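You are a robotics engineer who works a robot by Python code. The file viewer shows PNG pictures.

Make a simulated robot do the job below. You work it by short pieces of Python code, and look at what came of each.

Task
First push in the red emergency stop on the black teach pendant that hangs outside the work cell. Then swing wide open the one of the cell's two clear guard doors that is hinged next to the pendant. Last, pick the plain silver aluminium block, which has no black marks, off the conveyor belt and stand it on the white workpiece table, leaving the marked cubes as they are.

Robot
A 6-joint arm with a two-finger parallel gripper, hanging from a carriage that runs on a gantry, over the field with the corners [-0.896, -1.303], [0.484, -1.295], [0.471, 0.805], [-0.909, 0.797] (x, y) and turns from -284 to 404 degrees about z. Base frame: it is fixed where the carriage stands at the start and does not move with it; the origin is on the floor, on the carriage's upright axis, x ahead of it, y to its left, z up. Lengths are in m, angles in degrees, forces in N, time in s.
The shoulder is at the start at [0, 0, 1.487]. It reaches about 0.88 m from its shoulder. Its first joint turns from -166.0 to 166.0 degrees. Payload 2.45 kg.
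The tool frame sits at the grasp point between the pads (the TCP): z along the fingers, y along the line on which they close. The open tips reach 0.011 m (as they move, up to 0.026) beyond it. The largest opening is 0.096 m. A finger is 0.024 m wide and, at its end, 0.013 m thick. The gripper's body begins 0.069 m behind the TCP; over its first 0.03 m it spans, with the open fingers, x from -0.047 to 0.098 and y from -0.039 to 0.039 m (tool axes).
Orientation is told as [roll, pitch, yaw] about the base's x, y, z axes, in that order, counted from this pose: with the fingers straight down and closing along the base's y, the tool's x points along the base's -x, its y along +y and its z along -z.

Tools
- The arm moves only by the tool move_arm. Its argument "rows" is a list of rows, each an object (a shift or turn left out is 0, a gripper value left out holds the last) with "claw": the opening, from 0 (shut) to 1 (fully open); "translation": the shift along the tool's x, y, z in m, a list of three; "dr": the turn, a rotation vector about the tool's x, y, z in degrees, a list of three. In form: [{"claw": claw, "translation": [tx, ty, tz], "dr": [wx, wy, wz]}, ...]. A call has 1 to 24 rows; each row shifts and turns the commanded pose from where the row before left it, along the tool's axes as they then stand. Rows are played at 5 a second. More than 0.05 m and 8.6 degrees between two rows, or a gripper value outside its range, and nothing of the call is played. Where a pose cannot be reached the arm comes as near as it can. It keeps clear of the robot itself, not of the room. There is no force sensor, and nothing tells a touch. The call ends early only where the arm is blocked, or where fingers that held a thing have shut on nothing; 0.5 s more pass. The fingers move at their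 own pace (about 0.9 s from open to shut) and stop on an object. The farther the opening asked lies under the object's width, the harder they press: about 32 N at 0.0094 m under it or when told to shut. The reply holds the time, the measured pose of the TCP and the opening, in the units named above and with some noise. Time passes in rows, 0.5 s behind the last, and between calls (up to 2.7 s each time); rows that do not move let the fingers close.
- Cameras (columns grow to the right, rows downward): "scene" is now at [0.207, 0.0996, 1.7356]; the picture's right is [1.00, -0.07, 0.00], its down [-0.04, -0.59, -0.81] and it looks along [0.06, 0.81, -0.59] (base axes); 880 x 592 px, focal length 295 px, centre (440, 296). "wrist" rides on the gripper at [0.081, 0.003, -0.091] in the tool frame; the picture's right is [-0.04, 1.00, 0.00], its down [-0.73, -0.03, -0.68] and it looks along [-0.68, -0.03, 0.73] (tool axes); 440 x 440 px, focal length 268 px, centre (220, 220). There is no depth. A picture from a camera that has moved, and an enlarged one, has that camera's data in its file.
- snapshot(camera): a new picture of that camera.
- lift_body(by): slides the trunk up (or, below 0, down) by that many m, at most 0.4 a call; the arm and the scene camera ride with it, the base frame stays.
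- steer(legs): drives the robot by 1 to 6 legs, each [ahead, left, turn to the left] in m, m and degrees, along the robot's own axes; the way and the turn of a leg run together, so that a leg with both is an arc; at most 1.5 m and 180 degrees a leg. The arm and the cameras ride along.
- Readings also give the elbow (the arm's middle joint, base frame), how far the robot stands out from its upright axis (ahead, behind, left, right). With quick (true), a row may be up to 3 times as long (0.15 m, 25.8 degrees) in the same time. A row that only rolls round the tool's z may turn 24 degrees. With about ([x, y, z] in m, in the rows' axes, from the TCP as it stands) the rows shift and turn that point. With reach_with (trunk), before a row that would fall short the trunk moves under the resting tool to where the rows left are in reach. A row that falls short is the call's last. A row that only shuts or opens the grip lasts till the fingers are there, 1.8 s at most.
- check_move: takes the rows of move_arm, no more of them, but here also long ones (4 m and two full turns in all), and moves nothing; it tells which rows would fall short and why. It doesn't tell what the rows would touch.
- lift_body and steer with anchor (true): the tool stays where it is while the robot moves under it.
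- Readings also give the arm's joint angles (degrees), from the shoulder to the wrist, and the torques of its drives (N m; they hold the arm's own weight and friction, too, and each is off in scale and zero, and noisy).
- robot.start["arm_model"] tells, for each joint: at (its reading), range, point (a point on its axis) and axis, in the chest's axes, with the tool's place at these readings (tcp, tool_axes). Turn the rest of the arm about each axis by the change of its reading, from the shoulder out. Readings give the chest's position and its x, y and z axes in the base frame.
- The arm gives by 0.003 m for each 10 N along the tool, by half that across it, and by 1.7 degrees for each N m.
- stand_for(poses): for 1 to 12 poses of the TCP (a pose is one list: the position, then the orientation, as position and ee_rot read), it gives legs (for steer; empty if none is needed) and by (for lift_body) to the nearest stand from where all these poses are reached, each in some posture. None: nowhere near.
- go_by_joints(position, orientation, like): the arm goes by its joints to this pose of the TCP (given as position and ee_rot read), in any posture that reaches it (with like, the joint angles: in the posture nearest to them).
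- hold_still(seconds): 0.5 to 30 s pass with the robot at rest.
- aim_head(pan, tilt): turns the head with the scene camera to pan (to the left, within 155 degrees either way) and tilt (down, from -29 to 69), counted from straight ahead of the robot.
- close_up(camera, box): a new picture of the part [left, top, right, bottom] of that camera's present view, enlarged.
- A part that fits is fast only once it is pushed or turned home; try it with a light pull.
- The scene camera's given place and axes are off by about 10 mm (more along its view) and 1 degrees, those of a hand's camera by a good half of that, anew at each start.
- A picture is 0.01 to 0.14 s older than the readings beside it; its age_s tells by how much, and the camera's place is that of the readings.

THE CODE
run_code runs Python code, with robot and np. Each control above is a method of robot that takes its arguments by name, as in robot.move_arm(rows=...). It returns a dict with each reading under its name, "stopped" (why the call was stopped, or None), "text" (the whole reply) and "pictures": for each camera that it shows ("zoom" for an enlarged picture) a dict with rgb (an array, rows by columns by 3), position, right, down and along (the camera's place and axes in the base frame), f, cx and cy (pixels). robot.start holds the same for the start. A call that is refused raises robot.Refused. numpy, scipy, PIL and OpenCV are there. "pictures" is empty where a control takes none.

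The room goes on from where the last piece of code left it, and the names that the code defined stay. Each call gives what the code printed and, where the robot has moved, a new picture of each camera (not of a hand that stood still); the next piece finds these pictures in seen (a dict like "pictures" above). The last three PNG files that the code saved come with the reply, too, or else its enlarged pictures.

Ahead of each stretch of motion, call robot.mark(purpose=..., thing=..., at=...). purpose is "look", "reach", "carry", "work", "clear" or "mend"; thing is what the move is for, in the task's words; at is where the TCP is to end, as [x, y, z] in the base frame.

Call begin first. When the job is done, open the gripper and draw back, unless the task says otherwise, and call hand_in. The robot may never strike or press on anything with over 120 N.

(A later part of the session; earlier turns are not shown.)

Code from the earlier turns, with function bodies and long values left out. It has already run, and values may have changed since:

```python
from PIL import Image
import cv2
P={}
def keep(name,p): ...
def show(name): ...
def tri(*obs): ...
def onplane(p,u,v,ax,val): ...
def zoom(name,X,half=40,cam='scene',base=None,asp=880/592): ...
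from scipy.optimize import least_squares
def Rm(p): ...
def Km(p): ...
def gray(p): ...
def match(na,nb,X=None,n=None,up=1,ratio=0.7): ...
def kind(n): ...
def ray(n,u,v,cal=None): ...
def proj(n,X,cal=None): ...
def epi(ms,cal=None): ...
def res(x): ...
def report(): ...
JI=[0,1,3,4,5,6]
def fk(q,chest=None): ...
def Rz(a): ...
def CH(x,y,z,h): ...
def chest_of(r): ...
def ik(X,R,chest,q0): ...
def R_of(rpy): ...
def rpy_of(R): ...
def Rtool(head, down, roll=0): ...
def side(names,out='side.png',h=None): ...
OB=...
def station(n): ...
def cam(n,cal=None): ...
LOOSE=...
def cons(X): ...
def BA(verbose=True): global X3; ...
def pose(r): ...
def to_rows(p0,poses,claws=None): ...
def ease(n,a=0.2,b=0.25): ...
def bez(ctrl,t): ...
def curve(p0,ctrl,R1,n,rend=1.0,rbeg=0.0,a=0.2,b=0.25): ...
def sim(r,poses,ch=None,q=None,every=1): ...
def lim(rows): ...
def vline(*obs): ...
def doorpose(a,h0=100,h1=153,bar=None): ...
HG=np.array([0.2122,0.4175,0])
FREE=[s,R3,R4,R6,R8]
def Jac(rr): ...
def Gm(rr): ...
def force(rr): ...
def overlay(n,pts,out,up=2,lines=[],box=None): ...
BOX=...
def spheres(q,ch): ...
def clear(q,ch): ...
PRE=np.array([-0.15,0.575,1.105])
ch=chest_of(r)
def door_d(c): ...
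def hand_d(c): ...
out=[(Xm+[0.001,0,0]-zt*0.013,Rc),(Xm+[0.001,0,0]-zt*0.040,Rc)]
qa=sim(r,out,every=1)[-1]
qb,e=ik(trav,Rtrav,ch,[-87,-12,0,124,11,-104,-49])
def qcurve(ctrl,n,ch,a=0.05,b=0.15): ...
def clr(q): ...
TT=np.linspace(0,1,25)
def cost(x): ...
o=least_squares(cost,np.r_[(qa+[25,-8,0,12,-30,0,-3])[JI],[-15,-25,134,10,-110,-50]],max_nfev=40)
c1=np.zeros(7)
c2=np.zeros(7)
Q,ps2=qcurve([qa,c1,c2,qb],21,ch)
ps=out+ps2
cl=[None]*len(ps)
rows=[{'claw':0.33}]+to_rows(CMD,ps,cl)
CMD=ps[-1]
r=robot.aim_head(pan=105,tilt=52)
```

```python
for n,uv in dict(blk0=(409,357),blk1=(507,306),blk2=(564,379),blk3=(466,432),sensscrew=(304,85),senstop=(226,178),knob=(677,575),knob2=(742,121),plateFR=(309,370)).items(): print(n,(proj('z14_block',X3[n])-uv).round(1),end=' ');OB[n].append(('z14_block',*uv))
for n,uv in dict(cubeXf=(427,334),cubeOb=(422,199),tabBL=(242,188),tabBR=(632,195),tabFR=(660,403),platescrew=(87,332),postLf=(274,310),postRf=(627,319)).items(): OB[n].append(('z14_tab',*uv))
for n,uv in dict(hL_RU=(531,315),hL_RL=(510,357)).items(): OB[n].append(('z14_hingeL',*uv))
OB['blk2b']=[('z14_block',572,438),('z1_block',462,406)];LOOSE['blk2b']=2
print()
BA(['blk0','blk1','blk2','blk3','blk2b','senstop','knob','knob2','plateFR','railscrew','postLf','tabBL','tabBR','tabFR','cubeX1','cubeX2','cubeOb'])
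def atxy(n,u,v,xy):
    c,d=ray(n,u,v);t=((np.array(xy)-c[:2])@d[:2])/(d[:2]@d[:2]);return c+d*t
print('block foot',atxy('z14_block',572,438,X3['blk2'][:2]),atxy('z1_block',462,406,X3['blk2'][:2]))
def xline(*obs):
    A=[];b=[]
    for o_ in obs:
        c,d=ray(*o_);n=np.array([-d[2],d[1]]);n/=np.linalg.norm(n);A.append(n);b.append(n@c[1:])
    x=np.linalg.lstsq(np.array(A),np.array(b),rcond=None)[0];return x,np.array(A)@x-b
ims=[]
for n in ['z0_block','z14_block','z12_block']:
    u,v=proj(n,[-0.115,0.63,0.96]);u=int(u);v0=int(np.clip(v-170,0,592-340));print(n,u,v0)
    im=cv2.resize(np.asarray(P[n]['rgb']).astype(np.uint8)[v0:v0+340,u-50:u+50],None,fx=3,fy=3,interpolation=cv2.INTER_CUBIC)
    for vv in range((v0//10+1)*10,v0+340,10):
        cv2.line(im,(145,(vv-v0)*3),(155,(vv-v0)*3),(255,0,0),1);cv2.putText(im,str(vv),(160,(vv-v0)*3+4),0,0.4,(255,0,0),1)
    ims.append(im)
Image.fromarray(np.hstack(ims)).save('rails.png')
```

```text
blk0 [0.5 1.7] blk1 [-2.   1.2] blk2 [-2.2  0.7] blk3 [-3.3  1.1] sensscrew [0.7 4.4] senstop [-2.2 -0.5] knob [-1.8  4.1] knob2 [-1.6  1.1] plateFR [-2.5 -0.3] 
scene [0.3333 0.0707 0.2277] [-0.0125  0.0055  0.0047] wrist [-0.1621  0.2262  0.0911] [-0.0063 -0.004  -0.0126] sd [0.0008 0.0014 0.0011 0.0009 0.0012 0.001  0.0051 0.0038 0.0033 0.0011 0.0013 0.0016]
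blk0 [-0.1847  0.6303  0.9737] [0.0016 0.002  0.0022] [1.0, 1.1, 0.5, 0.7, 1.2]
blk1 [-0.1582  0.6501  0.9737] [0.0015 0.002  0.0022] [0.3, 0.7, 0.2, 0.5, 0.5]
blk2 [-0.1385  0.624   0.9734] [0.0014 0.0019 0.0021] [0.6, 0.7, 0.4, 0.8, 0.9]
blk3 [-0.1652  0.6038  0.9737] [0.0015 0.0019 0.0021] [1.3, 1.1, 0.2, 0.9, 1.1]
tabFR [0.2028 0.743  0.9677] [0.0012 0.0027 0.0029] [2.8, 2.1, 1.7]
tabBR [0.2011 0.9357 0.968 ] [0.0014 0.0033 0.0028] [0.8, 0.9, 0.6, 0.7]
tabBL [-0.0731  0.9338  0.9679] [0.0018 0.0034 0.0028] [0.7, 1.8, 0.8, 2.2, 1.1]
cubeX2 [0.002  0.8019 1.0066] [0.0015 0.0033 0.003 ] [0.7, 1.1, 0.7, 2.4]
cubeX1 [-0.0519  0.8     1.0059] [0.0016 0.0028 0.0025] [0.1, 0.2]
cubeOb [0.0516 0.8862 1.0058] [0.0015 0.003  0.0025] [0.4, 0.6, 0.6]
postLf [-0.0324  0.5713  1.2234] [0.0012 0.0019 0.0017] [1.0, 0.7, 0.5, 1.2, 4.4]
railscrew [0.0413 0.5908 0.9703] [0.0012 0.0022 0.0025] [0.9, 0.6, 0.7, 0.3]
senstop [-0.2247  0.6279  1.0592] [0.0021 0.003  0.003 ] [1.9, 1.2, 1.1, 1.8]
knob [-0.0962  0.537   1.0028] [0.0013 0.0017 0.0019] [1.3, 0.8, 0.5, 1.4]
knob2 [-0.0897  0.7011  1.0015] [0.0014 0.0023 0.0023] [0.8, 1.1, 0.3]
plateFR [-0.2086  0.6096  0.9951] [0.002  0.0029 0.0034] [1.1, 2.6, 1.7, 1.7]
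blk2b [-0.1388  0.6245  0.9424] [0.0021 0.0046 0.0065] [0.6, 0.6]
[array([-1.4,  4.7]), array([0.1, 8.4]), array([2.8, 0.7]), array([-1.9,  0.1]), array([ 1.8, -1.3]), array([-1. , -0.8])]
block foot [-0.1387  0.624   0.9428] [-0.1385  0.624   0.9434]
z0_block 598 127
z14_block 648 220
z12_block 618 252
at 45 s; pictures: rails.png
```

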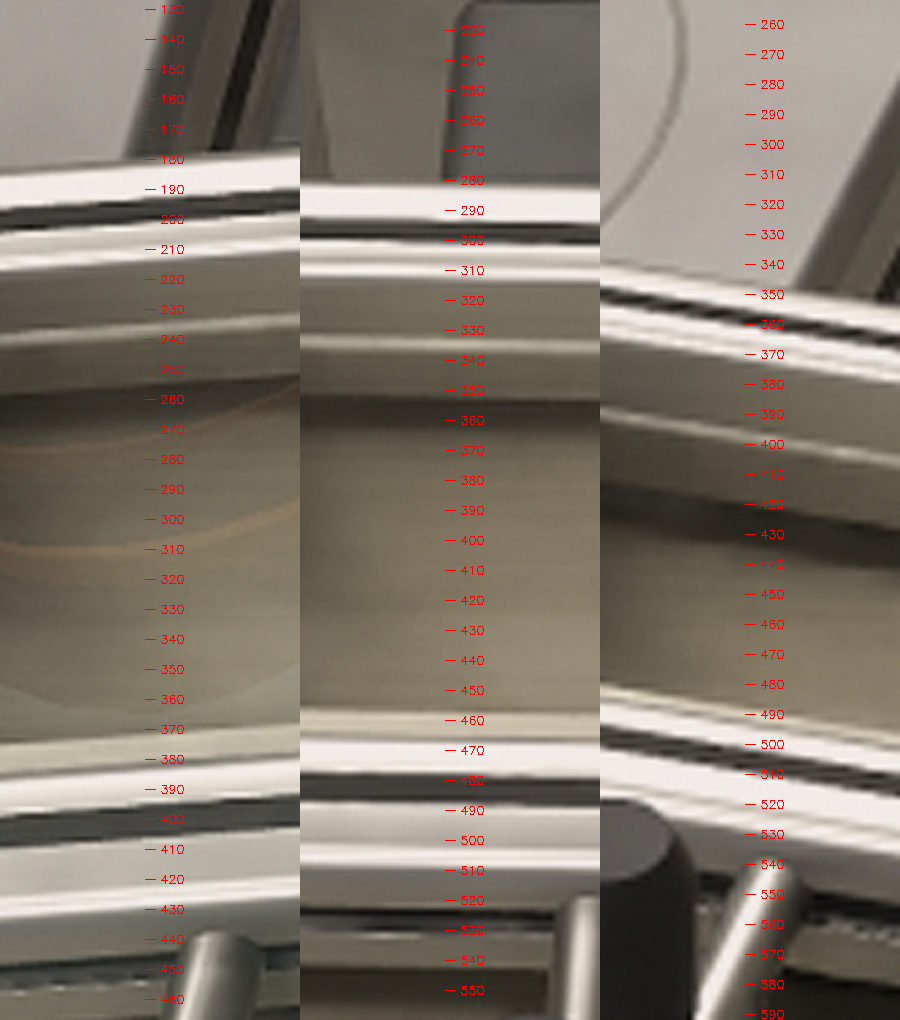

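```python
for nm,vs in dict(far_back=(179,281,345),far_frontTop=(213,313,374),far_step=(237,335,398),far_bottom=(256,353,422),near_inner=(371,457,488),near_back=(382,467,494),near_front=(427,509,528)).items():
    print(nm,xline(('z0_block',598,vs[0]),('z14_block',648,vs[1]),('z12_block',618,vs[2])))
BC=np.mean([X3[f'blk{i}'] for i in range(4)],axis=0);print(BC)
for i in range(4):
    d=X3[f'blk{(i+1)%4}']-X3[f'blk{i}'];print(np.linalg.norm(d),np.degrees(np.arctan2(d[1],d[0])))
print('tabFL',onplane('z14_tab',228,398,2,0.968))
q=np.array(r['joint angles'])
for y in np.arange(0.05,0.30,0.04): print(round(y,2),clear(q,CH(-0.185,y,1.589,-13))[:3])
```

```text
far_back (array([0.6655, 0.9677]), array([-0.0002,  0.0002, -0.    ]))
far_frontTop (array([0.6563, 0.9638]), array([-0.0002,  0.0002, -0.    ]))
far_step (array([0.6526, 0.9574]), array([-0.0001,  0.0001, -0.    ]))
far_bottom (array([0.6529, 0.9477]), array([-0.,  0., -0.]))
near_inner (array([0.6029, 0.9645]), array([-0.0001,  0.0001, -0.    ]))
near_back (array([0.5982, 0.9662]), array([-0.0002,  0.0002, -0.    ]))
near_front (array([0.5844, 0.9653]), array([-0.0004,  0.0004, -0.    ]))
[-0.1616  0.6271  0.9736]
0.03304338519545006 36.72693806906726
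0.032660157517742254 -52.92447148516568
0.03352521079422095 -142.82312423635236
0.0329221200492799 126.23888534011793
tabFL [-0.0713  0.7395  0.968 ]
0.05 [(0.119, 'body', 'ldoor'), (0.133, 'w2', 'ldoor'), (0.135, 'wrist', 'ldoor')]
0.09 [(0.097, 'body', 'ldoor'), (0.11, 'w2', 'ldoor'), (0.111, 'wrist', 'ldoor')]
0.13 [(0.084, 'body', 'ldoor'), (0.094, 'wrist', 'ldoor'), (0.096, 'w2', 'ldoor')]
0.17 [(0.082, 'body', 'ldoor'), (0.087, 'wrist', 'ldoor'), (0.092, 'w2', 'ldoor')]
0.21 [(0.087, 'body', 'postL'), (0.089, 'body', 'ldoor'), (0.089, 'wrist', 'ldoor')]
0.25 [(0.064, 'body', 'postL'), (0.067, 'w2', 'postL'), (0.074, 'col', 'lhandle')]
0.29 [(0.038, 'col', 'beam'), (0.038, 'col', 'beam'), (0.042, 'col', 'beam')]
at 45 s; pictures: none, as the robot has not moved
```

```python
d=Rz(13.05)@(np.array([-0.185,0.281,0])-np.r_[r['chest position'][:2],0])
robot.mark(purpose='reach',thing='plain silver aluminium block',at=list(map(float,PRE)))
r=robot.steer(legs=[[float(d[0]),float(d[1]),0]]);print(r['stopped'],r['text']);R15=r
keep('s15',robot.snapshot(camera='scene')['pictures']['scene']);keep('w15',robot.snapshot(camera='wrist')['pictures']['wrist'])
zoom('z15_tab',[0.0,0.8,1.0],50,base='s15');zoom('z15_block',[-0.16,0.6,1.03],45,base='s15')
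zoom('wz15_block',BC,75,cam='wrist',base='w15')
show('z15_tab');show('z15_block');side(['wz15_block'],h=880)
for i in range(4): print(proj('wz15_block',X3[f'blk{i}'])*2)
```

```text
None t: 47.3
position: [-0.1479, 0.5678, 1.1046]
ee_rot: [-0.1, -14.1, 126.8]
gripper_width: 0.0452
joint angles: [-87.9, -12.0, 0.0, 124.6, 11.4, -103.4, -48.2]
joint torques: [-0.66, 5.86, -1.24, 4.96, 0.16, 0.42, -0.06]
elbow: [-0.1915, 0.2364, 1.2372]
trunk travel left (down, up): [-0.544, 0.058]
robot x, y, heading: [-0.1805, 0.2793, -13.2]
stands out: [0.306, 0.094, 0.33, 0.103]
chest position: [-0.1829, 0.2755, 1.5892]
chest axes: [[0.9742, -0.2259, 0.0], [0.2259, 0.9742, 0.0], [0.0, 0.0, 1.0]]
head pan, tilt: [105.0, 51.9]
[514.675  600.5365]
[320.711  607.8526]
[287.1915 445.2752]
[506.1727 436.5299]
at 47 s; pictures: scene, wrist, z15_tab.png, z15_block.png, side.png
```

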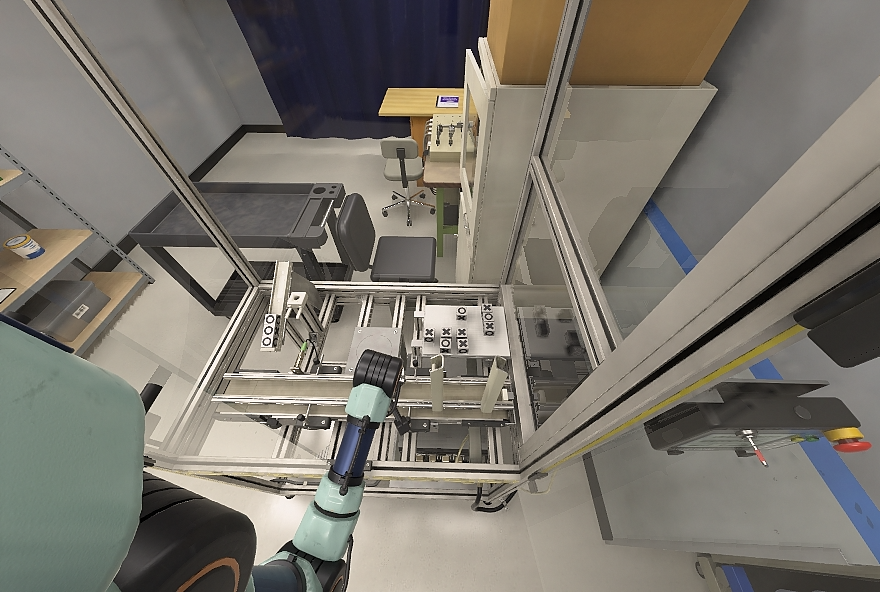

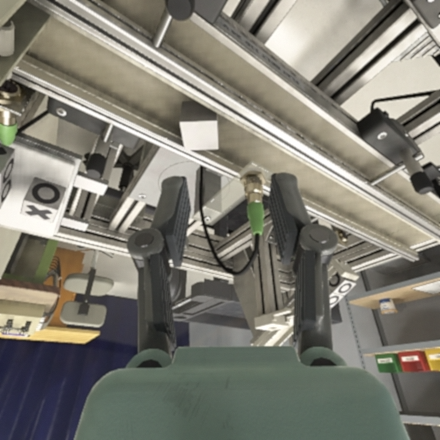

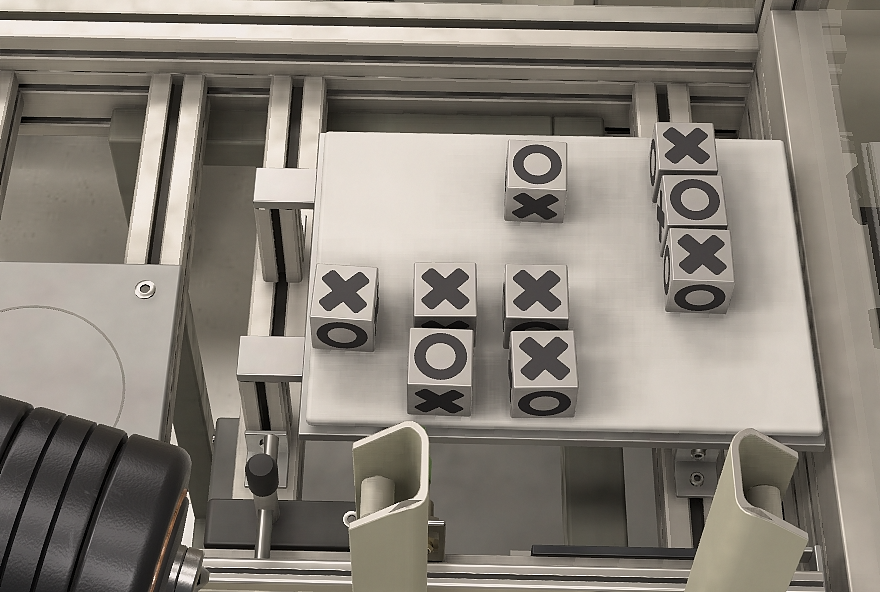

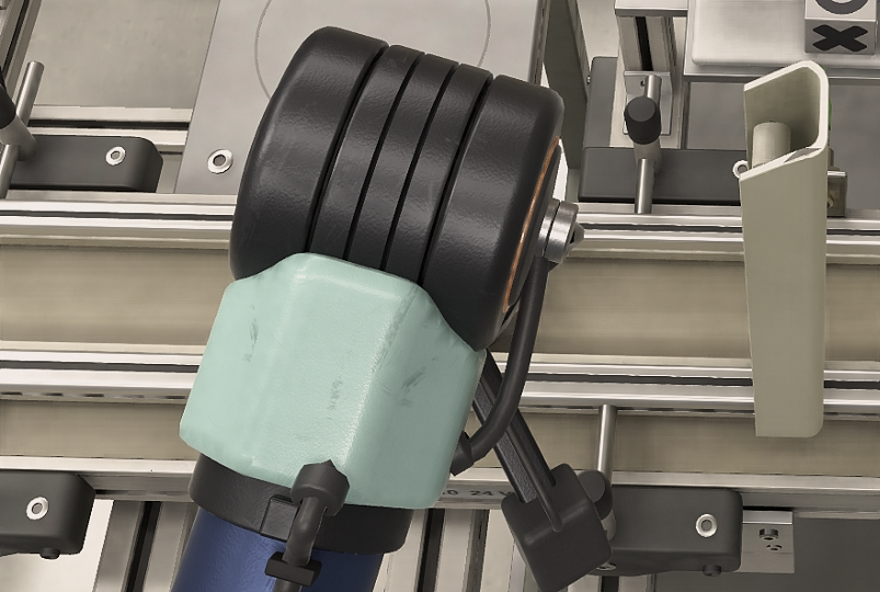

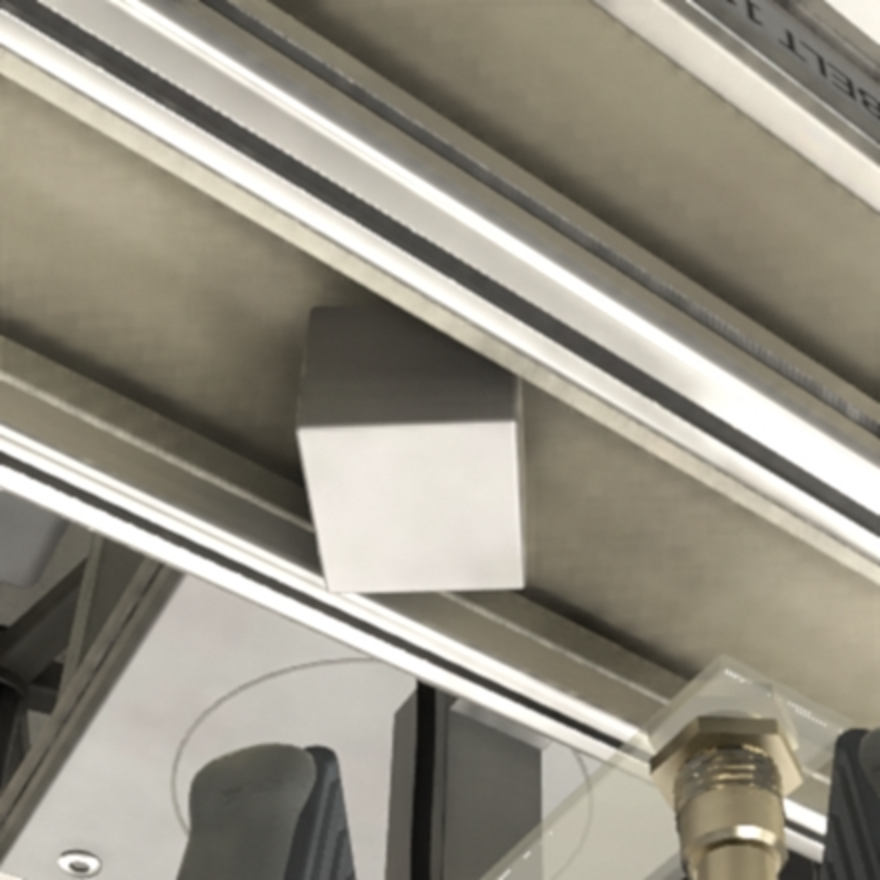

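```python
for n,uv in dict(blk0=(524,588),blk1=(328,593),blk2=(298,427),blk3=(516,420),blk2b=(311,309),plateFR=(724,660)).items(): OB[n].append(('wz15_block',uv[0]/2,uv[1]/2))
for n,uv in dict(cubeXf=(544,358),cubeOb=(537,163),cubeOf=(441,356),cubeX1=(344,291),cubeX2=(445,289),cubeXr=(702,254),tabBL=(326,132),tabBR=(783,141),tabFR=(823,433),platescrew=(146,288),postLf=(348,526),postRf=(808,535),knob2=(261,466)).items(): OB[n].append(('z15_tab',*uv))
BA(['blk0','blk1','blk2','blk3','blk2b','postLf','tabBL','tabFR','cubeX1','cubeOb'])
BC=np.mean([X3[f'blk{i}'] for i in range(4)],axis=0);print(BC)
HD=127.0;RPICK=Rtool(HD,76);hv=np.array([np.cos(np.radians(HD)),np.sin(np.radians(HD)),0])
tip=np.r_[BC[:2],BC[2]-0.007]+0.004*hv
G=tip-0.0258*RPICK[:,2];print(G)
p0=(pose(r)[0]+[0.0005,0.0005,0.0005],pose(r)[1])
ps=curve(p0,[G+[0,0,0.085],G+[0,0,0.028]],RPICK,7,a=0.2,b=0.5)
rows=to_rows(p0,ps);print(lim(rows));Q=sim(r,ps+[(G,RPICK)],every=3)
for q in Q: print(clear(q,chest_of(r))[:3])
ck=robot.check_move(rows=rows)['text'];print(ck)
if 'every row' in ck and min(clear(q,chest_of(r))[0][0] for q in Q)>0.015:
    robot.mark(purpose='reach',thing='plain silver aluminium block',at=list(map(float,G)))
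    r=robot.move_arm(rows=rows);print(r['stopped'],r['text']);CMD=ps[-1];R16=r;FREE.append(r)
    keep('s16',robot.snapshot(camera='scene')['pictures']['scene']);keep('w16',robot.snapshot(camera='wrist')['pictures']['wrist'])
    keep('wz16_block',robot.close_up(camera='wrist',box=[140,100,320,280])['pictures']['zoom']);side(['wz16_block'],h=880)
    for i in range(4): print(proj('wz16_block',X3[f'blk{i}'])*2)
```

```text
scene [0.3117 0.0345 0.1981] [-0.0122  0.0058  0.0042] wrist [-0.2796  0.1999  0.0422] [-0.0064 -0.0038 -0.0128] sd [0.0008 0.0013 0.001  0.0009 0.0011 0.001  0.0047 0.0035 0.0031 0.0011 0.0013 0.0013]
blk0 [-0.1848  0.6291  0.9735] [0.0013 0.0015 0.0017] [1.1, 1.0, 0.4, 0.5, 1.2, 0.8]
blk1 [-0.1582  0.6489  0.9735] [0.0013 0.0016 0.0018] [0.5, 0.7, 0.2, 0.4, 0.5, 0.6]
blk2 [-0.1385  0.6227  0.9732] [0.0012 0.0015 0.0017] [0.9, 0.9, 0.3, 0.7, 0.7, 1.0]
blk3 [-0.1652  0.6026  0.9734] [0.0012 0.0014 0.0017] [1.3, 1.1, 0.2, 0.9, 1.1, 0.1]
tabFR [0.2025 0.7429 0.9669] [0.001  0.002  0.0022] [3.2, 2.0, 1.2, 0.9]
tabBL [-0.0732  0.9326  0.9675] [0.0014 0.0024 0.0021] [0.7, 2.0, 0.7, 2.4, 0.8, 1.6]
cubeX1 [-0.0528  0.8001  1.0044] [0.0013 0.002  0.0019] [0.5, 0.2, 0.8]
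cubeOb [0.0512 0.8868 1.0043] [0.0012 0.0022 0.002 ] [0.4, 0.5, 0.9, 0.8]
postLf [-0.0326  0.5703  1.2232] [0.001  0.0013 0.0013] [1.0, 0.5, 0.4, 1.2, 4.6, 0.6]
blk2b [-0.1388  0.623   0.9425] [0.0019 0.0041 0.0059] [0.5, 0.7, 0.3]
[array([-2.1,  3.5]), array([-0.2,  6.9]), array([3.1, 0.4]), array([-1.8, -0.1]), array([ 1.9, -1.7]), array([-0.9, -1. ])]
[-0.1617  0.6258  0.9734]
[-0.1603  0.624   0.9914]
(np.float64(0.0224212777080164), np.float64(0.05429480470664189))
0 [-0.149  0.577  1.1  ] [ -89.  -11.  123.   11. -103.  -48.] 0.0 elb [-0.19  0.25  1.23] wr [-0.12  0.53  1.32]
3 [-0.159  0.619  1.05 ] [-93.  -6. 109.  10. -93. -46.] 0.0 elb [-0.18  0.28  1.23] wr [-0.13  0.58  1.27]
6 [-0.16   0.624  1.019] [-93.  -5. 102.  10. -87. -47.] 0.0 elb [-0.18  0.28  1.23] wr [-0.13  0.58  1.23]
7 [-0.16   0.624  0.991] [-93.  -5.  97.  10. -82. -48.] 0.0 elb [-0.18  0.28  1.23] wr [-0.13  0.58  1.21]
[(0.052, 'col', 'beam'), (0.053, 'body', 'postL'), (0.053, 'col', 'beam')]
[(0.048, 'wrist', 'postL'), (0.052, 'col', 'beam'), (0.053, 'cam', 'postL')]
[(0.041, 'wrist', 'postL'), (0.046, 'cam', 'postL'), (0.052, 'col', 'beam')]
[(0.037, 'wrist', 'postL'), (0.042, 'cam', 'postL'), (0.052, 'col', 'beam')]
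[(0.036, 'wrist', 'postL'), (0.041, 'cam', 'postL'), (0.043, 'body', 'sensor')]
[(0.036, 'wrist', 'postL'), (0.038, 'body', 'sensor'), (0.041, 'cam', 'postL')]
[(0.036, 'body', 'sensor'), (0.036, 'wrist', 'postL'), (0.041, 'cam', 'postL')]
[(0.03, 'body', 'sensor'), (0.036, 'cam', 'knob'), (0.036, 'wrist', 'postL')]
every row is in reach
None t: 49.1
position: [-0.1612, 0.6232, 1.0194]
ee_rot: [-0.1, -14.1, 126.8]
gripper_width: 0.0452
joint angles: [-93.0, -5.7, 0.0, 102.5, 10.2, -87.1, -46.4]
joint torques: [-0.87, 8.66, -1.23, 5.11, 0.13, 0.45, -0.01]
elbow: [-0.1832, 0.2789, 1.2332]
joints allow a turn about the tool's z of: [210.0, -120.0]
trunk travel left (down, up): [-0.544, 0.058]
robot x, y, heading: [-0.1826, 0.2776, -13.3]
stands out: [0.306, 0.094, 0.381, 0.094]
chest position: [-0.1828, 0.2749, 1.5888]
chest axes: [[0.9742, -0.2259, 0.0], [0.2259, 0.9742, 0.0], [0.0, 0.0, 1.0]]
head pan, tilt: [105.0, 51.9]
[544.3903 396.6362]
[297.7284 404.7319]
[268.6225 213.1955]
[564.6061 202.6608]
at 49 s; pictures: scene, wrist, side.png
```

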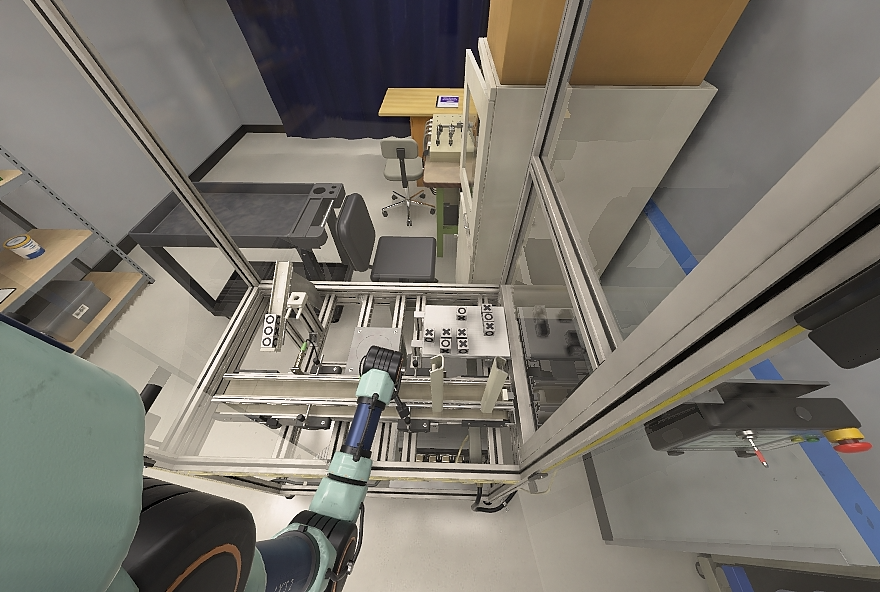

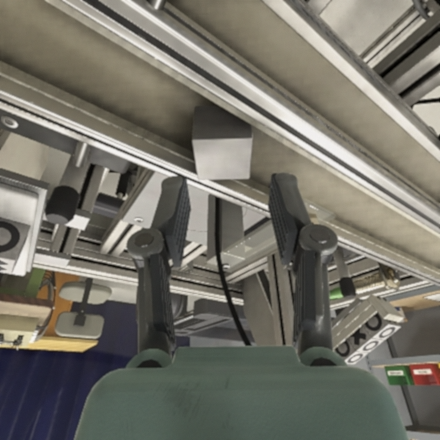

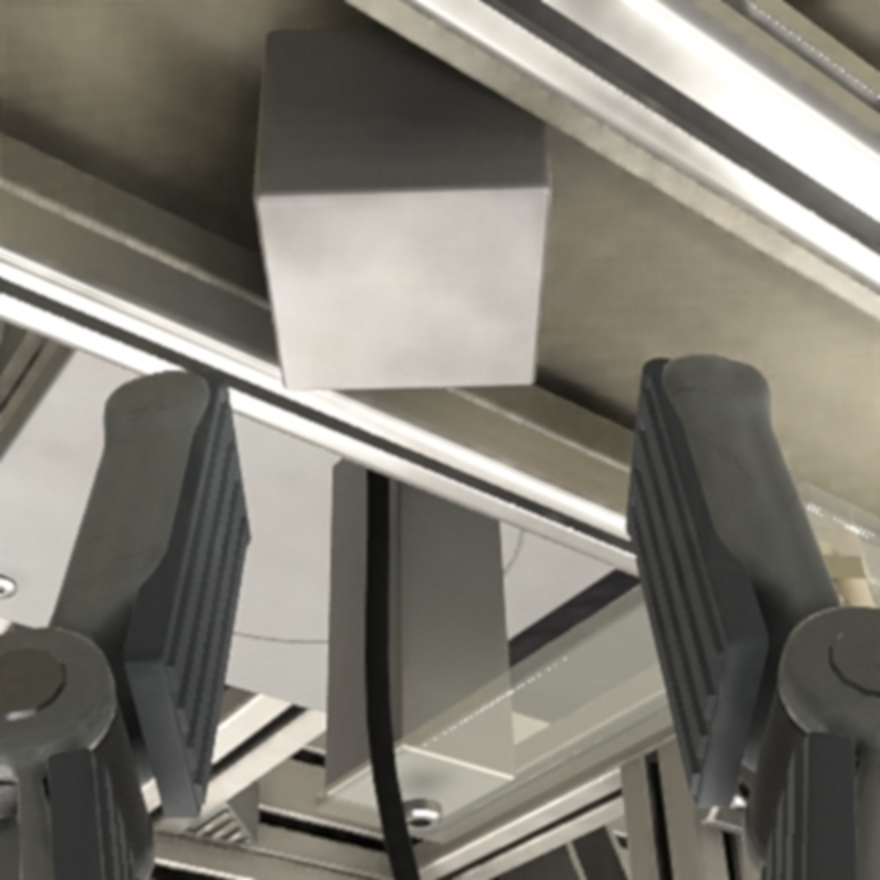

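```python
n='wz16_block';Xt,Rt_=pose(r)
obs=np.array([(533,384),(285,389),(257,195),(548,187)])/2
Bk=np.array([X3[f'blk{i}'] for i in range(4)])
f=least_squares(lambda x:(proj(n,(Bk-BC)@Rz(x[3]).T+BC+x[:3])-obs).ravel(),np.zeros(4));print('block shift',f.x,f.fun.round(1))
Bv=BC+f.x[:3]
def pair(a,b,w):
    g=least_squares(lambda x:np.r_[proj(n,Xt+Rt_@(x+[0,-w/2,0]))-np.array(a)/2,proj(n,Xt+Rt_@(x+[0,w/2,0]))-np.array(b)/2],np.zeros(3));return g.x,g.fun.round(1)
pn=pair((229,385),(644,363),0.0452);pf=pair((250,540),(626,528),0.0452);print(pn,pf,pair((163,658),(733,645),0.0452),pair((201,814),(697,803),0.0452))
tipc=Xt+Rt_@(pn[0]+pf[0])/2
cv=Rt_[:,1]
print('tip centre',tipc,'block',Bv,'along',(tipc-Bv)@hv,'across',(tipc-Bv)@cv,'above',tipc[2]-Bv[2])
print('near liner',xline(('wz15_block',400/2,306/2),('wz16_block',450/2,62/2),('z12_block',618,488),('z14_block',648,457)))
for u,v in [(450,62),(700,212)]: print(onplane(n,u/2,v/2,2,Bv[2]-0.009)-Bv)
for u,v in [(100,247),(560,425)]: print(onplane(n,u/2,v/2,2,Bv[2]-0.0162)-Bv)
for u,v in [(100,295),(560,503)]: print(onplane(n,u/2,v/2,2,Bv[2]-0.009)-Bv)
```

```text
block shift [ 0.0015  0.0006 -0.0023 -0.3122] [-1.  -0.9  0.3  0.3 -0.5  0.6  1.1 -0.1]
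(array([0.0141, 0.0005, 0.0239]), array([-0.1, -1.8,  0.1,  1.8])) (array([-0.0083,  0.0003,  0.0232]), array([ 0. ,  0.1, -0. , -0.1])) (array([ 0.02  ,  0.0001, -0.0236]), array([ 0. ,  1.1, -0. , -1.1])) (array([-0.0016, -0.    , -0.0227]), array([ 0. ,  0.7, -0. , -0.7]))
tip centre [-0.1632  0.6253  0.9958] block [-0.1602  0.6264  0.9711] along 0.0009817832921468596 across 0.0030384663384357825 above 0.024742219015742695
near liner (array([0.6003, 0.9656]), array([-0.0004,  0.0005,  0.0001, -0.0002]))
[ 0.0113 -0.0248 -0.009 ]
[-0.0273 -0.0252 -0.009 ]
[ 0.03    0.0284 -0.0162]
[-0.0461  0.0222 -0.0162]
[ 0.0287  0.0296 -0.009 ]
[-0.053  0.031 -0.009]
at 49 s; pictures: none, as the robot has not moved
```

```python
G=CMD[0]-0.0027*cv+0.0025*hv;G[2]=0.9892;print(G)
dG=G-CMD[0]
ps=[(CMD[0]+dG*[a,a,b],RPICK) for a,b in [(0.6,0.22),(1,0.5),(1,0.74),(1,0.9),(1,1)]]
rows=to_rows(CMD,ps,[0.427,None,None,None,None])
robot.mark(purpose='reach',thing='plain silver aluminium block',at=list(map(float,G)))
r=robot.move_arm(rows=rows);print(r['stopped'],r['text']);CMD=ps[-1];R17=r;print(force(r))
keep('w17',robot.snapshot(camera='wrist')['pictures']['wrist'])
keep('wz17_block',robot.close_up(camera='wrist',box=[140,110,320,290])['pictures']['zoom']);side(['wz17_block'],h=880)
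```

```text
[-0.1597  0.6276  0.9892]
None t: 50.5
position: [-0.161, 0.6275, 0.9903]
ee_rot: [-0.2, -14.3, 126.7]
gripper_width: 0.0415
joint angles: [-92.9, -4.9, 0.0, 96.2, 10.3, -81.4, -47.4]
joint torques: [-1.2, 6.29, -1.18, 3.78, 0.04, 0.2, -0.06]
elbow: [-0.1793, 0.282, 1.2347]
joints allow a turn about the tool's z of: [220.0, -120.0]
trunk travel left (down, up): [-0.544, 0.058]
robot x, y, heading: [-0.1826, 0.2775, -13.3]
stands out: [0.306, 0.094, 0.384, 0.094]
chest position: [-0.1828, 0.275, 1.589]
chest axes: [[0.9742, -0.2259, 0.0001], [0.2259, 0.9742, 0.0001], [-0.0001, -0.0001, 1.0]]
head pan, tilt: [105.0, 51.9]
(array([-0.3, -0.3, -4.2,  0. ]), array([-0.4, -3.2, -1.3, -0.1, -0.2, -0. ]))
at 50 s; pictures: scene, wrist, side.png
```

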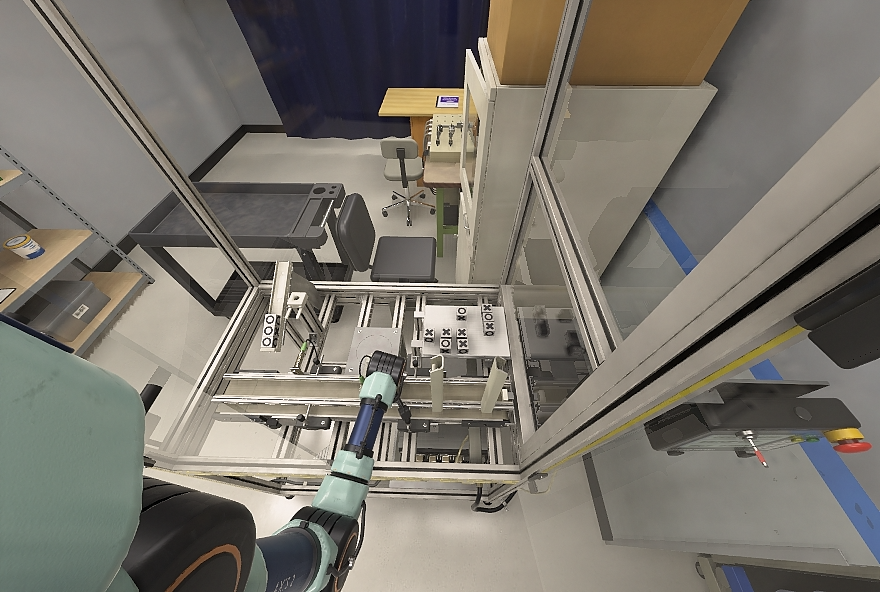

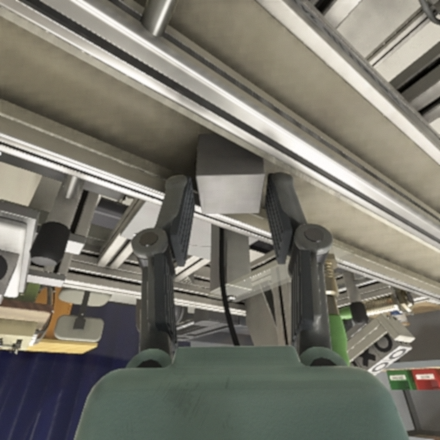

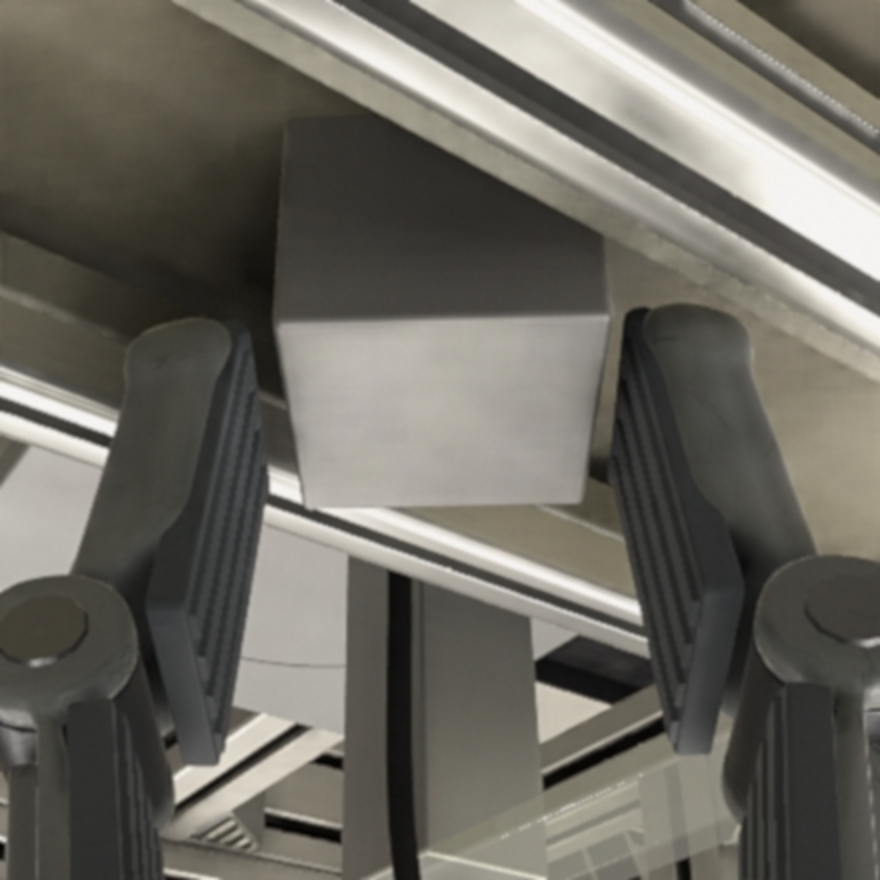

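```python
def blockfit(n,rr,obs,near,far,w):
    Xt,Rt_=pose(rr);obs=np.array(obs)/2
    f=least_squares(lambda x:(proj(n,(Bk-BC)@Rz(x[3]).T+BC+x[:3])-obs).ravel(),np.r_[Xt-G,0]);Bv=BC+f.x[:3]
    def pair(a,b): return least_squares(lambda x:np.r_[proj(n,Xt+Rt_@(x+[0,-w/2,0]))-np.array(a)/2,proj(n,Xt+Rt_@(x+[0,w/2,0]))-np.array(b)/2],np.zeros(3)).x
    print('block',Bv,f.x[3],f.fun.round(1),'in tool',Rt_.T@(Bv-Xt))
    for pr in (near,far):
        t=Xt+Rt_@pair(*pr);print('along',(t-Bv)@hv,'across',(t-Bv)@Rt_[:,1],'above',t[2]-Bv[2])
blockfit('wz17_block',r,[(582,501),(306,507),(276,322),(610,314)],[(250,333),(627,315)],[(268,490),(609,476)],0.0415)
robot.mark(purpose='reach',thing='plain silver aluminium block',at=list(map(float,G)))
r=robot.move_arm(rows=[{'claw':0.0}]);print(r['stopped'],r['text']);R18=r;print(force(r))
keep('w18',robot.snapshot(camera='wrist')['pictures']['wrist'])
keep('wz18_block',robot.close_up(camera='wrist',box=[140,110,320,290])['pictures']['zoom']);side(['wz18_block'],h=880)
```

```text
block [-0.1599  0.6271  0.9719] -0.14152665135590486 [-0.8 -0.4  0.3  0.3 -0.2  0.4  0.6 -0.3] in tool [ 0.0055 -0.0006  0.0176]
along -0.005933124930537706 across -0.0002515929697286995 above -0.008713612925054903
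along 0.015980213819706993 across -0.000584518951367643 above -0.002717604499227866
None t: 51.2
position: [-0.1574, 0.6282, 0.9915]
ee_rot: [-0.5, -14.0, 127.0]
gripper_width: 0.0341
joint angles: [-93.1, -4.8, 0.0, 96.4, 10.0, -81.7, -47.5]
joint torques: [-1.54, 5.17, -1.2, 3.18, 0.56, -0.04, -0.15]
elbow: [-0.1793, 0.282, 1.2347]
joints allow a turn about the tool's z of: [220.0, -120.0]
trunk travel left (down, up): [-0.544, 0.058]
robot x, y, heading: [-0.1826, 0.2776, -13.3]
stands out: [0.306, 0.094, 0.382, 0.094]
chest position: [-0.1825, 0.2752, 1.5889]
chest axes: [[0.9741, -0.2259, 0.0004], [0.2259, 0.9741, 0.0004], [-0.0005, -0.0003, 1.0]]
head pan, tilt: [105.0, 51.9]
(array([-2.8, -0.7, -5.3,  0.1]), array([-0.8, -4.3, -1.9,  0.4, -0.4, -0.1]))
at 51 s; pictures: scene, wrist, side.png
```

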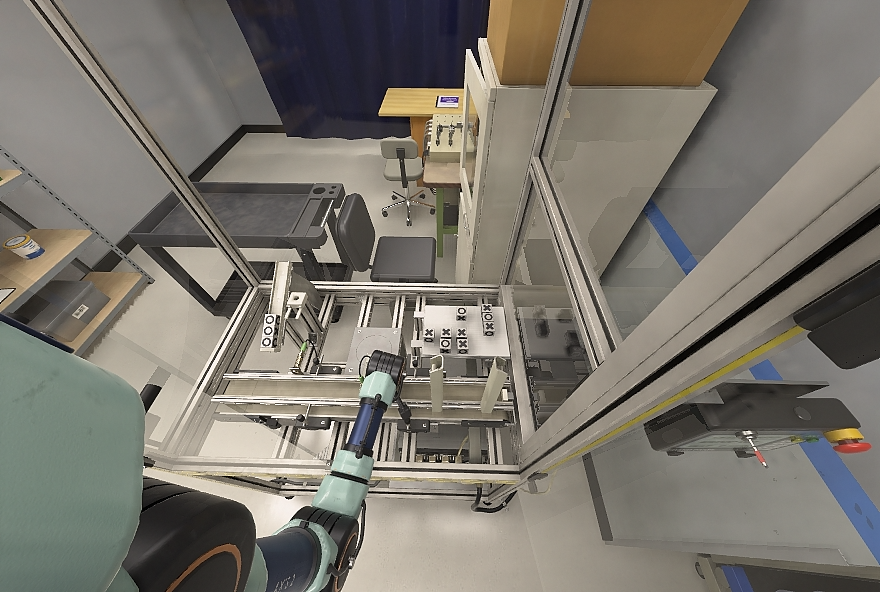

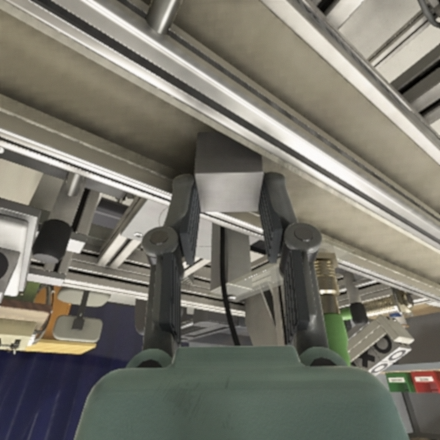

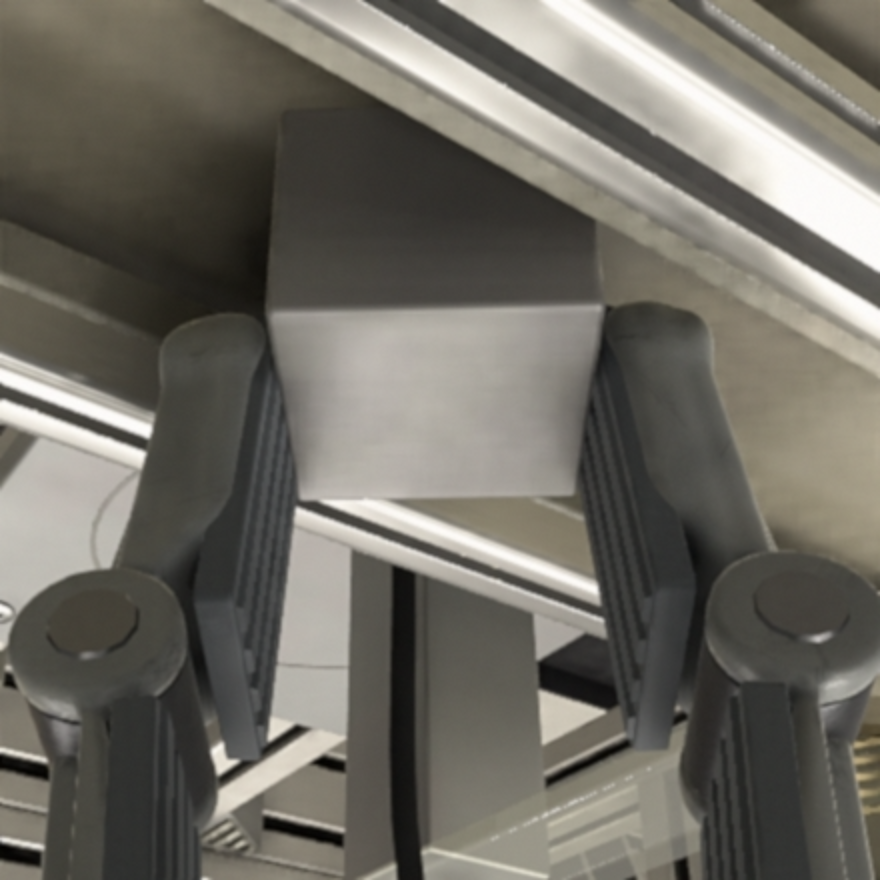

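```python
PLACE=np.array([-0.027,0.866,1.016]);RPL=Rtool(80,76)
robot.mark(purpose='carry',thing='plain silver aluminium block',at=list(map(float,PLACE)))
ps=[(G+[0.001,0.0005,dz],RPICK) for dz in (0.004,0.012,0.026,0.042)]
r=robot.move_arm(rows=to_rows(CMD,ps));print(r['stopped'],r['text']);CMD=ps[-1];R19=r;print(force(r),CMD[0])
keep('w19',robot.snapshot(camera='wrist')['pictures']['wrist'])
keep('wz19_block',robot.close_up(camera='wrist',box=[140,110,320,290])['pictures']['zoom']);side(['wz18_block','wz19_block'],h=660)
BOX['cubeOb']=([0.033,0.868,0.96],[0.07,0.905,1.006])
ps=curve(CMD,[CMD[0]+[0,0,0.085],[-0.125,0.76,1.10],PLACE+[0,0,0.10],PLACE+[0,0,0.085],PLACE+[0,0,0.016]],RPL,17,rbeg=0.12,rend=0.8,a=0.15,b=0.35)
rows=to_rows(CMD,ps);print(lim(rows));Q=sim(r,ps+[(PLACE,RPL)],every=1)
for q in Q: print(clear(q,chest_of(r))[:3])
print(robot.check_move(rows=to_rows(CMD,ps+[(PLACE,RPL)]))['text'])
```

```text
None t: 52.4
position: [-0.1596, 0.6265, 1.0293]
ee_rot: [-0.1, -13.8, 127.0]
gripper_width: 0.0341
joint angles: [-93.0, -4.8, 0.0, 103.6, 10.0, -89.3, -46.4]
joint torques: [-0.72, 10.78, -1.17, 5.1, 0.3, 0.4, -0.1]
elbow: [-0.1793, 0.282, 1.2347]
joints allow a turn about the tool's z of: [210.0, -120.0]
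trunk travel left (down, up): [-0.544, 0.058]
robot x, y, heading: [-0.1826, 0.2776, -13.3]
stands out: [0.306, 0.094, 0.381, 0.094]
chest position: [-0.1829, 0.2749, 1.5888]
chest axes: [[0.9742, -0.2259, 0.0], [0.2259, 0.9742, -0.0001], [0.0, 0.0001, 1.0]]
head pan, tilt: [105.0, 51.9]
(array([-0.4,  0.1,  0.4,  0. ]), array([ 0. ,  1.3, -0. ,  0.1,  0. , -0. ])) [-0.1587  0.6281  1.0312]
(np.float64(0.026327109162212124), np.float64(5.150711810629171))
0 [-0.159  0.629  1.04 ] [-93.  -4. 105.  10. -91. -46.] 0.0 elb [-0.18  0.29  1.23] wr [-0.13  0.59  1.25]
1 [-0.157  0.635  1.058] [-93.  -3. 107.  10. -95. -46.] 0.0 elb [-0.18  0.29  1.23] wr [-0.12  0.59  1.27]
2 [-0.151  0.652  1.076] [-93.   0. 107.  10. -97. -43.] 0.0 elb [-0.18  0.31  1.24] wr [-0.12  0.61  1.29]
3 [-0.142  0.674  1.087] [-92.   4. 105.   9. -98. -38.] 0.0 elb [-0.17  0.33  1.24] wr [-0.12  0.63  1.3 ]
4 [-0.132  0.698  1.094] [-92.   7. 102.   8. -98. -34.] 0.0 elb [-0.17  0.36  1.24] wr [-0.11  0.65  1.31]
5 [-0.12   0.721  1.099] [-92.  11.  98.   7. -97. -29.] 0.0 elb [-0.16  0.38  1.25] wr [-0.1   0.67  1.31]
6 [-0.108  0.744  1.101] [-91.  15.  93.   6. -96. -25.] 0.0 elb [-0.16  0.4   1.26] wr [-0.09  0.69  1.32]
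7 [-0.095  0.767  1.103] [-91.  19.  88.   5. -94. -20.] 0.0 elb [-0.15  0.42  1.27] wr [-0.09  0.71  1.32]
8 [-0.082  0.79   1.103] [-90.  23.  82.   4. -91. -16.] 0.0 elb [-0.15  0.44  1.28] wr [-0.08  0.74  1.32]
9 [-0.067  0.812  1.102] [-90.  27.  75.   3. -88. -12.] 0.0 elb [-0.14  0.46  1.29] wr [-0.07  0.76  1.32]
10 [-0.053  0.833  1.098] [-89.  31.  67.   2. -85.  -7.] 0.0 elb [-0.13  0.48  1.3 ] wr [-0.06  0.78  1.31]
11 [-0.038  0.852  1.089] [-89.  36.  58.   1. -79.  -5.] 0.0 elb [-0.12  0.5   1.32] wr [-0.05  0.8   1.3 ]
12 [-0.03   0.863  1.073] [-88.  39.  48.   1. -74.  -5.] 0.0 elb [-0.12  0.52  1.34] wr [-0.04  0.81  1.29]
13 [-0.027  0.865  1.056] [-88.  41.  42.   1. -69.  -6.] 0.0 elb [-0.11  0.53  1.35] wr [-0.04  0.81  1.27]
14 [-0.027  0.866  1.044] [-88.  43.  36.   1. -65.  -6.] 0.0 elb [-0.11  0.53  1.35] wr [-0.04  0.81  1.26]
15 [-0.027  0.866  1.036] [-88.  44.  32.   1. -62.  -6.] 0.0 elb [-0.11  0.54  1.36] wr [-0.04  0.81  1.25]
16 [-0.027  0.866  1.032] [-88.  45.  30.   1. -61.  -6.] 0.0 elb [-0.11  0.54  1.36] wr [-0.04  0.81  1.25]
17 [-0.027  0.866  1.016] [-88.  51.  13.   2. -50.  -6.] 0.6 elb [-0.1   0.56  1.4 ] wr [-0.04  0.81  1.23]
[(0.035, 'wrist', 'postL'), (0.037, 'cam', 'postL'), (0.047, 'body', 'sensor')]
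[(0.033, 'cam', 'postL'), (0.037, 'wrist', 'postL'), (0.053, 'col', 'beam')]
[(0.028, 'cam', 'postL'), (0.04, 'wrist', 'postL'), (0.053, 'col', 'beam')]
[(0.027, 'cam', 'postL'), (0.044, 'wrist', 'postL'), (0.053, 'col', 'beam')]
[(0.025, 'cam', 'postL'), (0.051, 'wrist', 'postL'), (0.053, 'col', 'beam')]
[(0.025, 'cam', 'postL'), (0.049, 'elbow', 'ldoor'), (0.053, 'col', 'beam')]
[(0.032, 'cam', 'postL'), (0.046, 'elbow', 'ldoor'), (0.051, 'fore', 'postL')]
[(0.044, 'cam', 'postL'), (0.048, 'fore', 'postL'), (0.049, 'elbow', 'ldoor')]
[(0.045, 'fore', 'postL'), (0.049, 'fore', 'postL'), (0.049, 'fore1', 'postL')]
[(0.04, 'fore1', 'postL'), (0.041, 'fore', 'postL'), (0.053, 'col', 'beam')]
[(0.037, 'fore1', 'postL'), (0.042, 'fore', 'postL'), (0.052, 'fore0', 'postL')]
[(0.034, 'fore1', 'postL'), (0.046, 'fore', 'postL'), (0.048, 'fore0', 'postL')]
[(0.033, 'fore1', 'postL'), (0.049, 'fore', 'postL'), (0.049, 'fore0', 'postL')]
[(0.032, 'fore1', 'postL'), (0.048, 'fore', 'postL'), (0.05, 'fore0', 'postL')]
[(0.033, 'fore1', 'postL'), (0.048, 'fore', 'postL'), (0.053, 'col', 'beam')]
[(0.034, 'fore1', 'postL'), (0.048, 'fore', 'postL'), (0.053, 'col', 'beam')]
[(0.034, 'fore1', 'postL'), (0.049, 'fore', 'postL'), (0.053, 'col', 'beam')]
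[(0.051, 'fore1', 'postL'), (0.053, 'col', 'beam'), (0.053, 'col', 'beam')]
every row is in reach
at 52 s; pictures: scene, wrist, side.png
```

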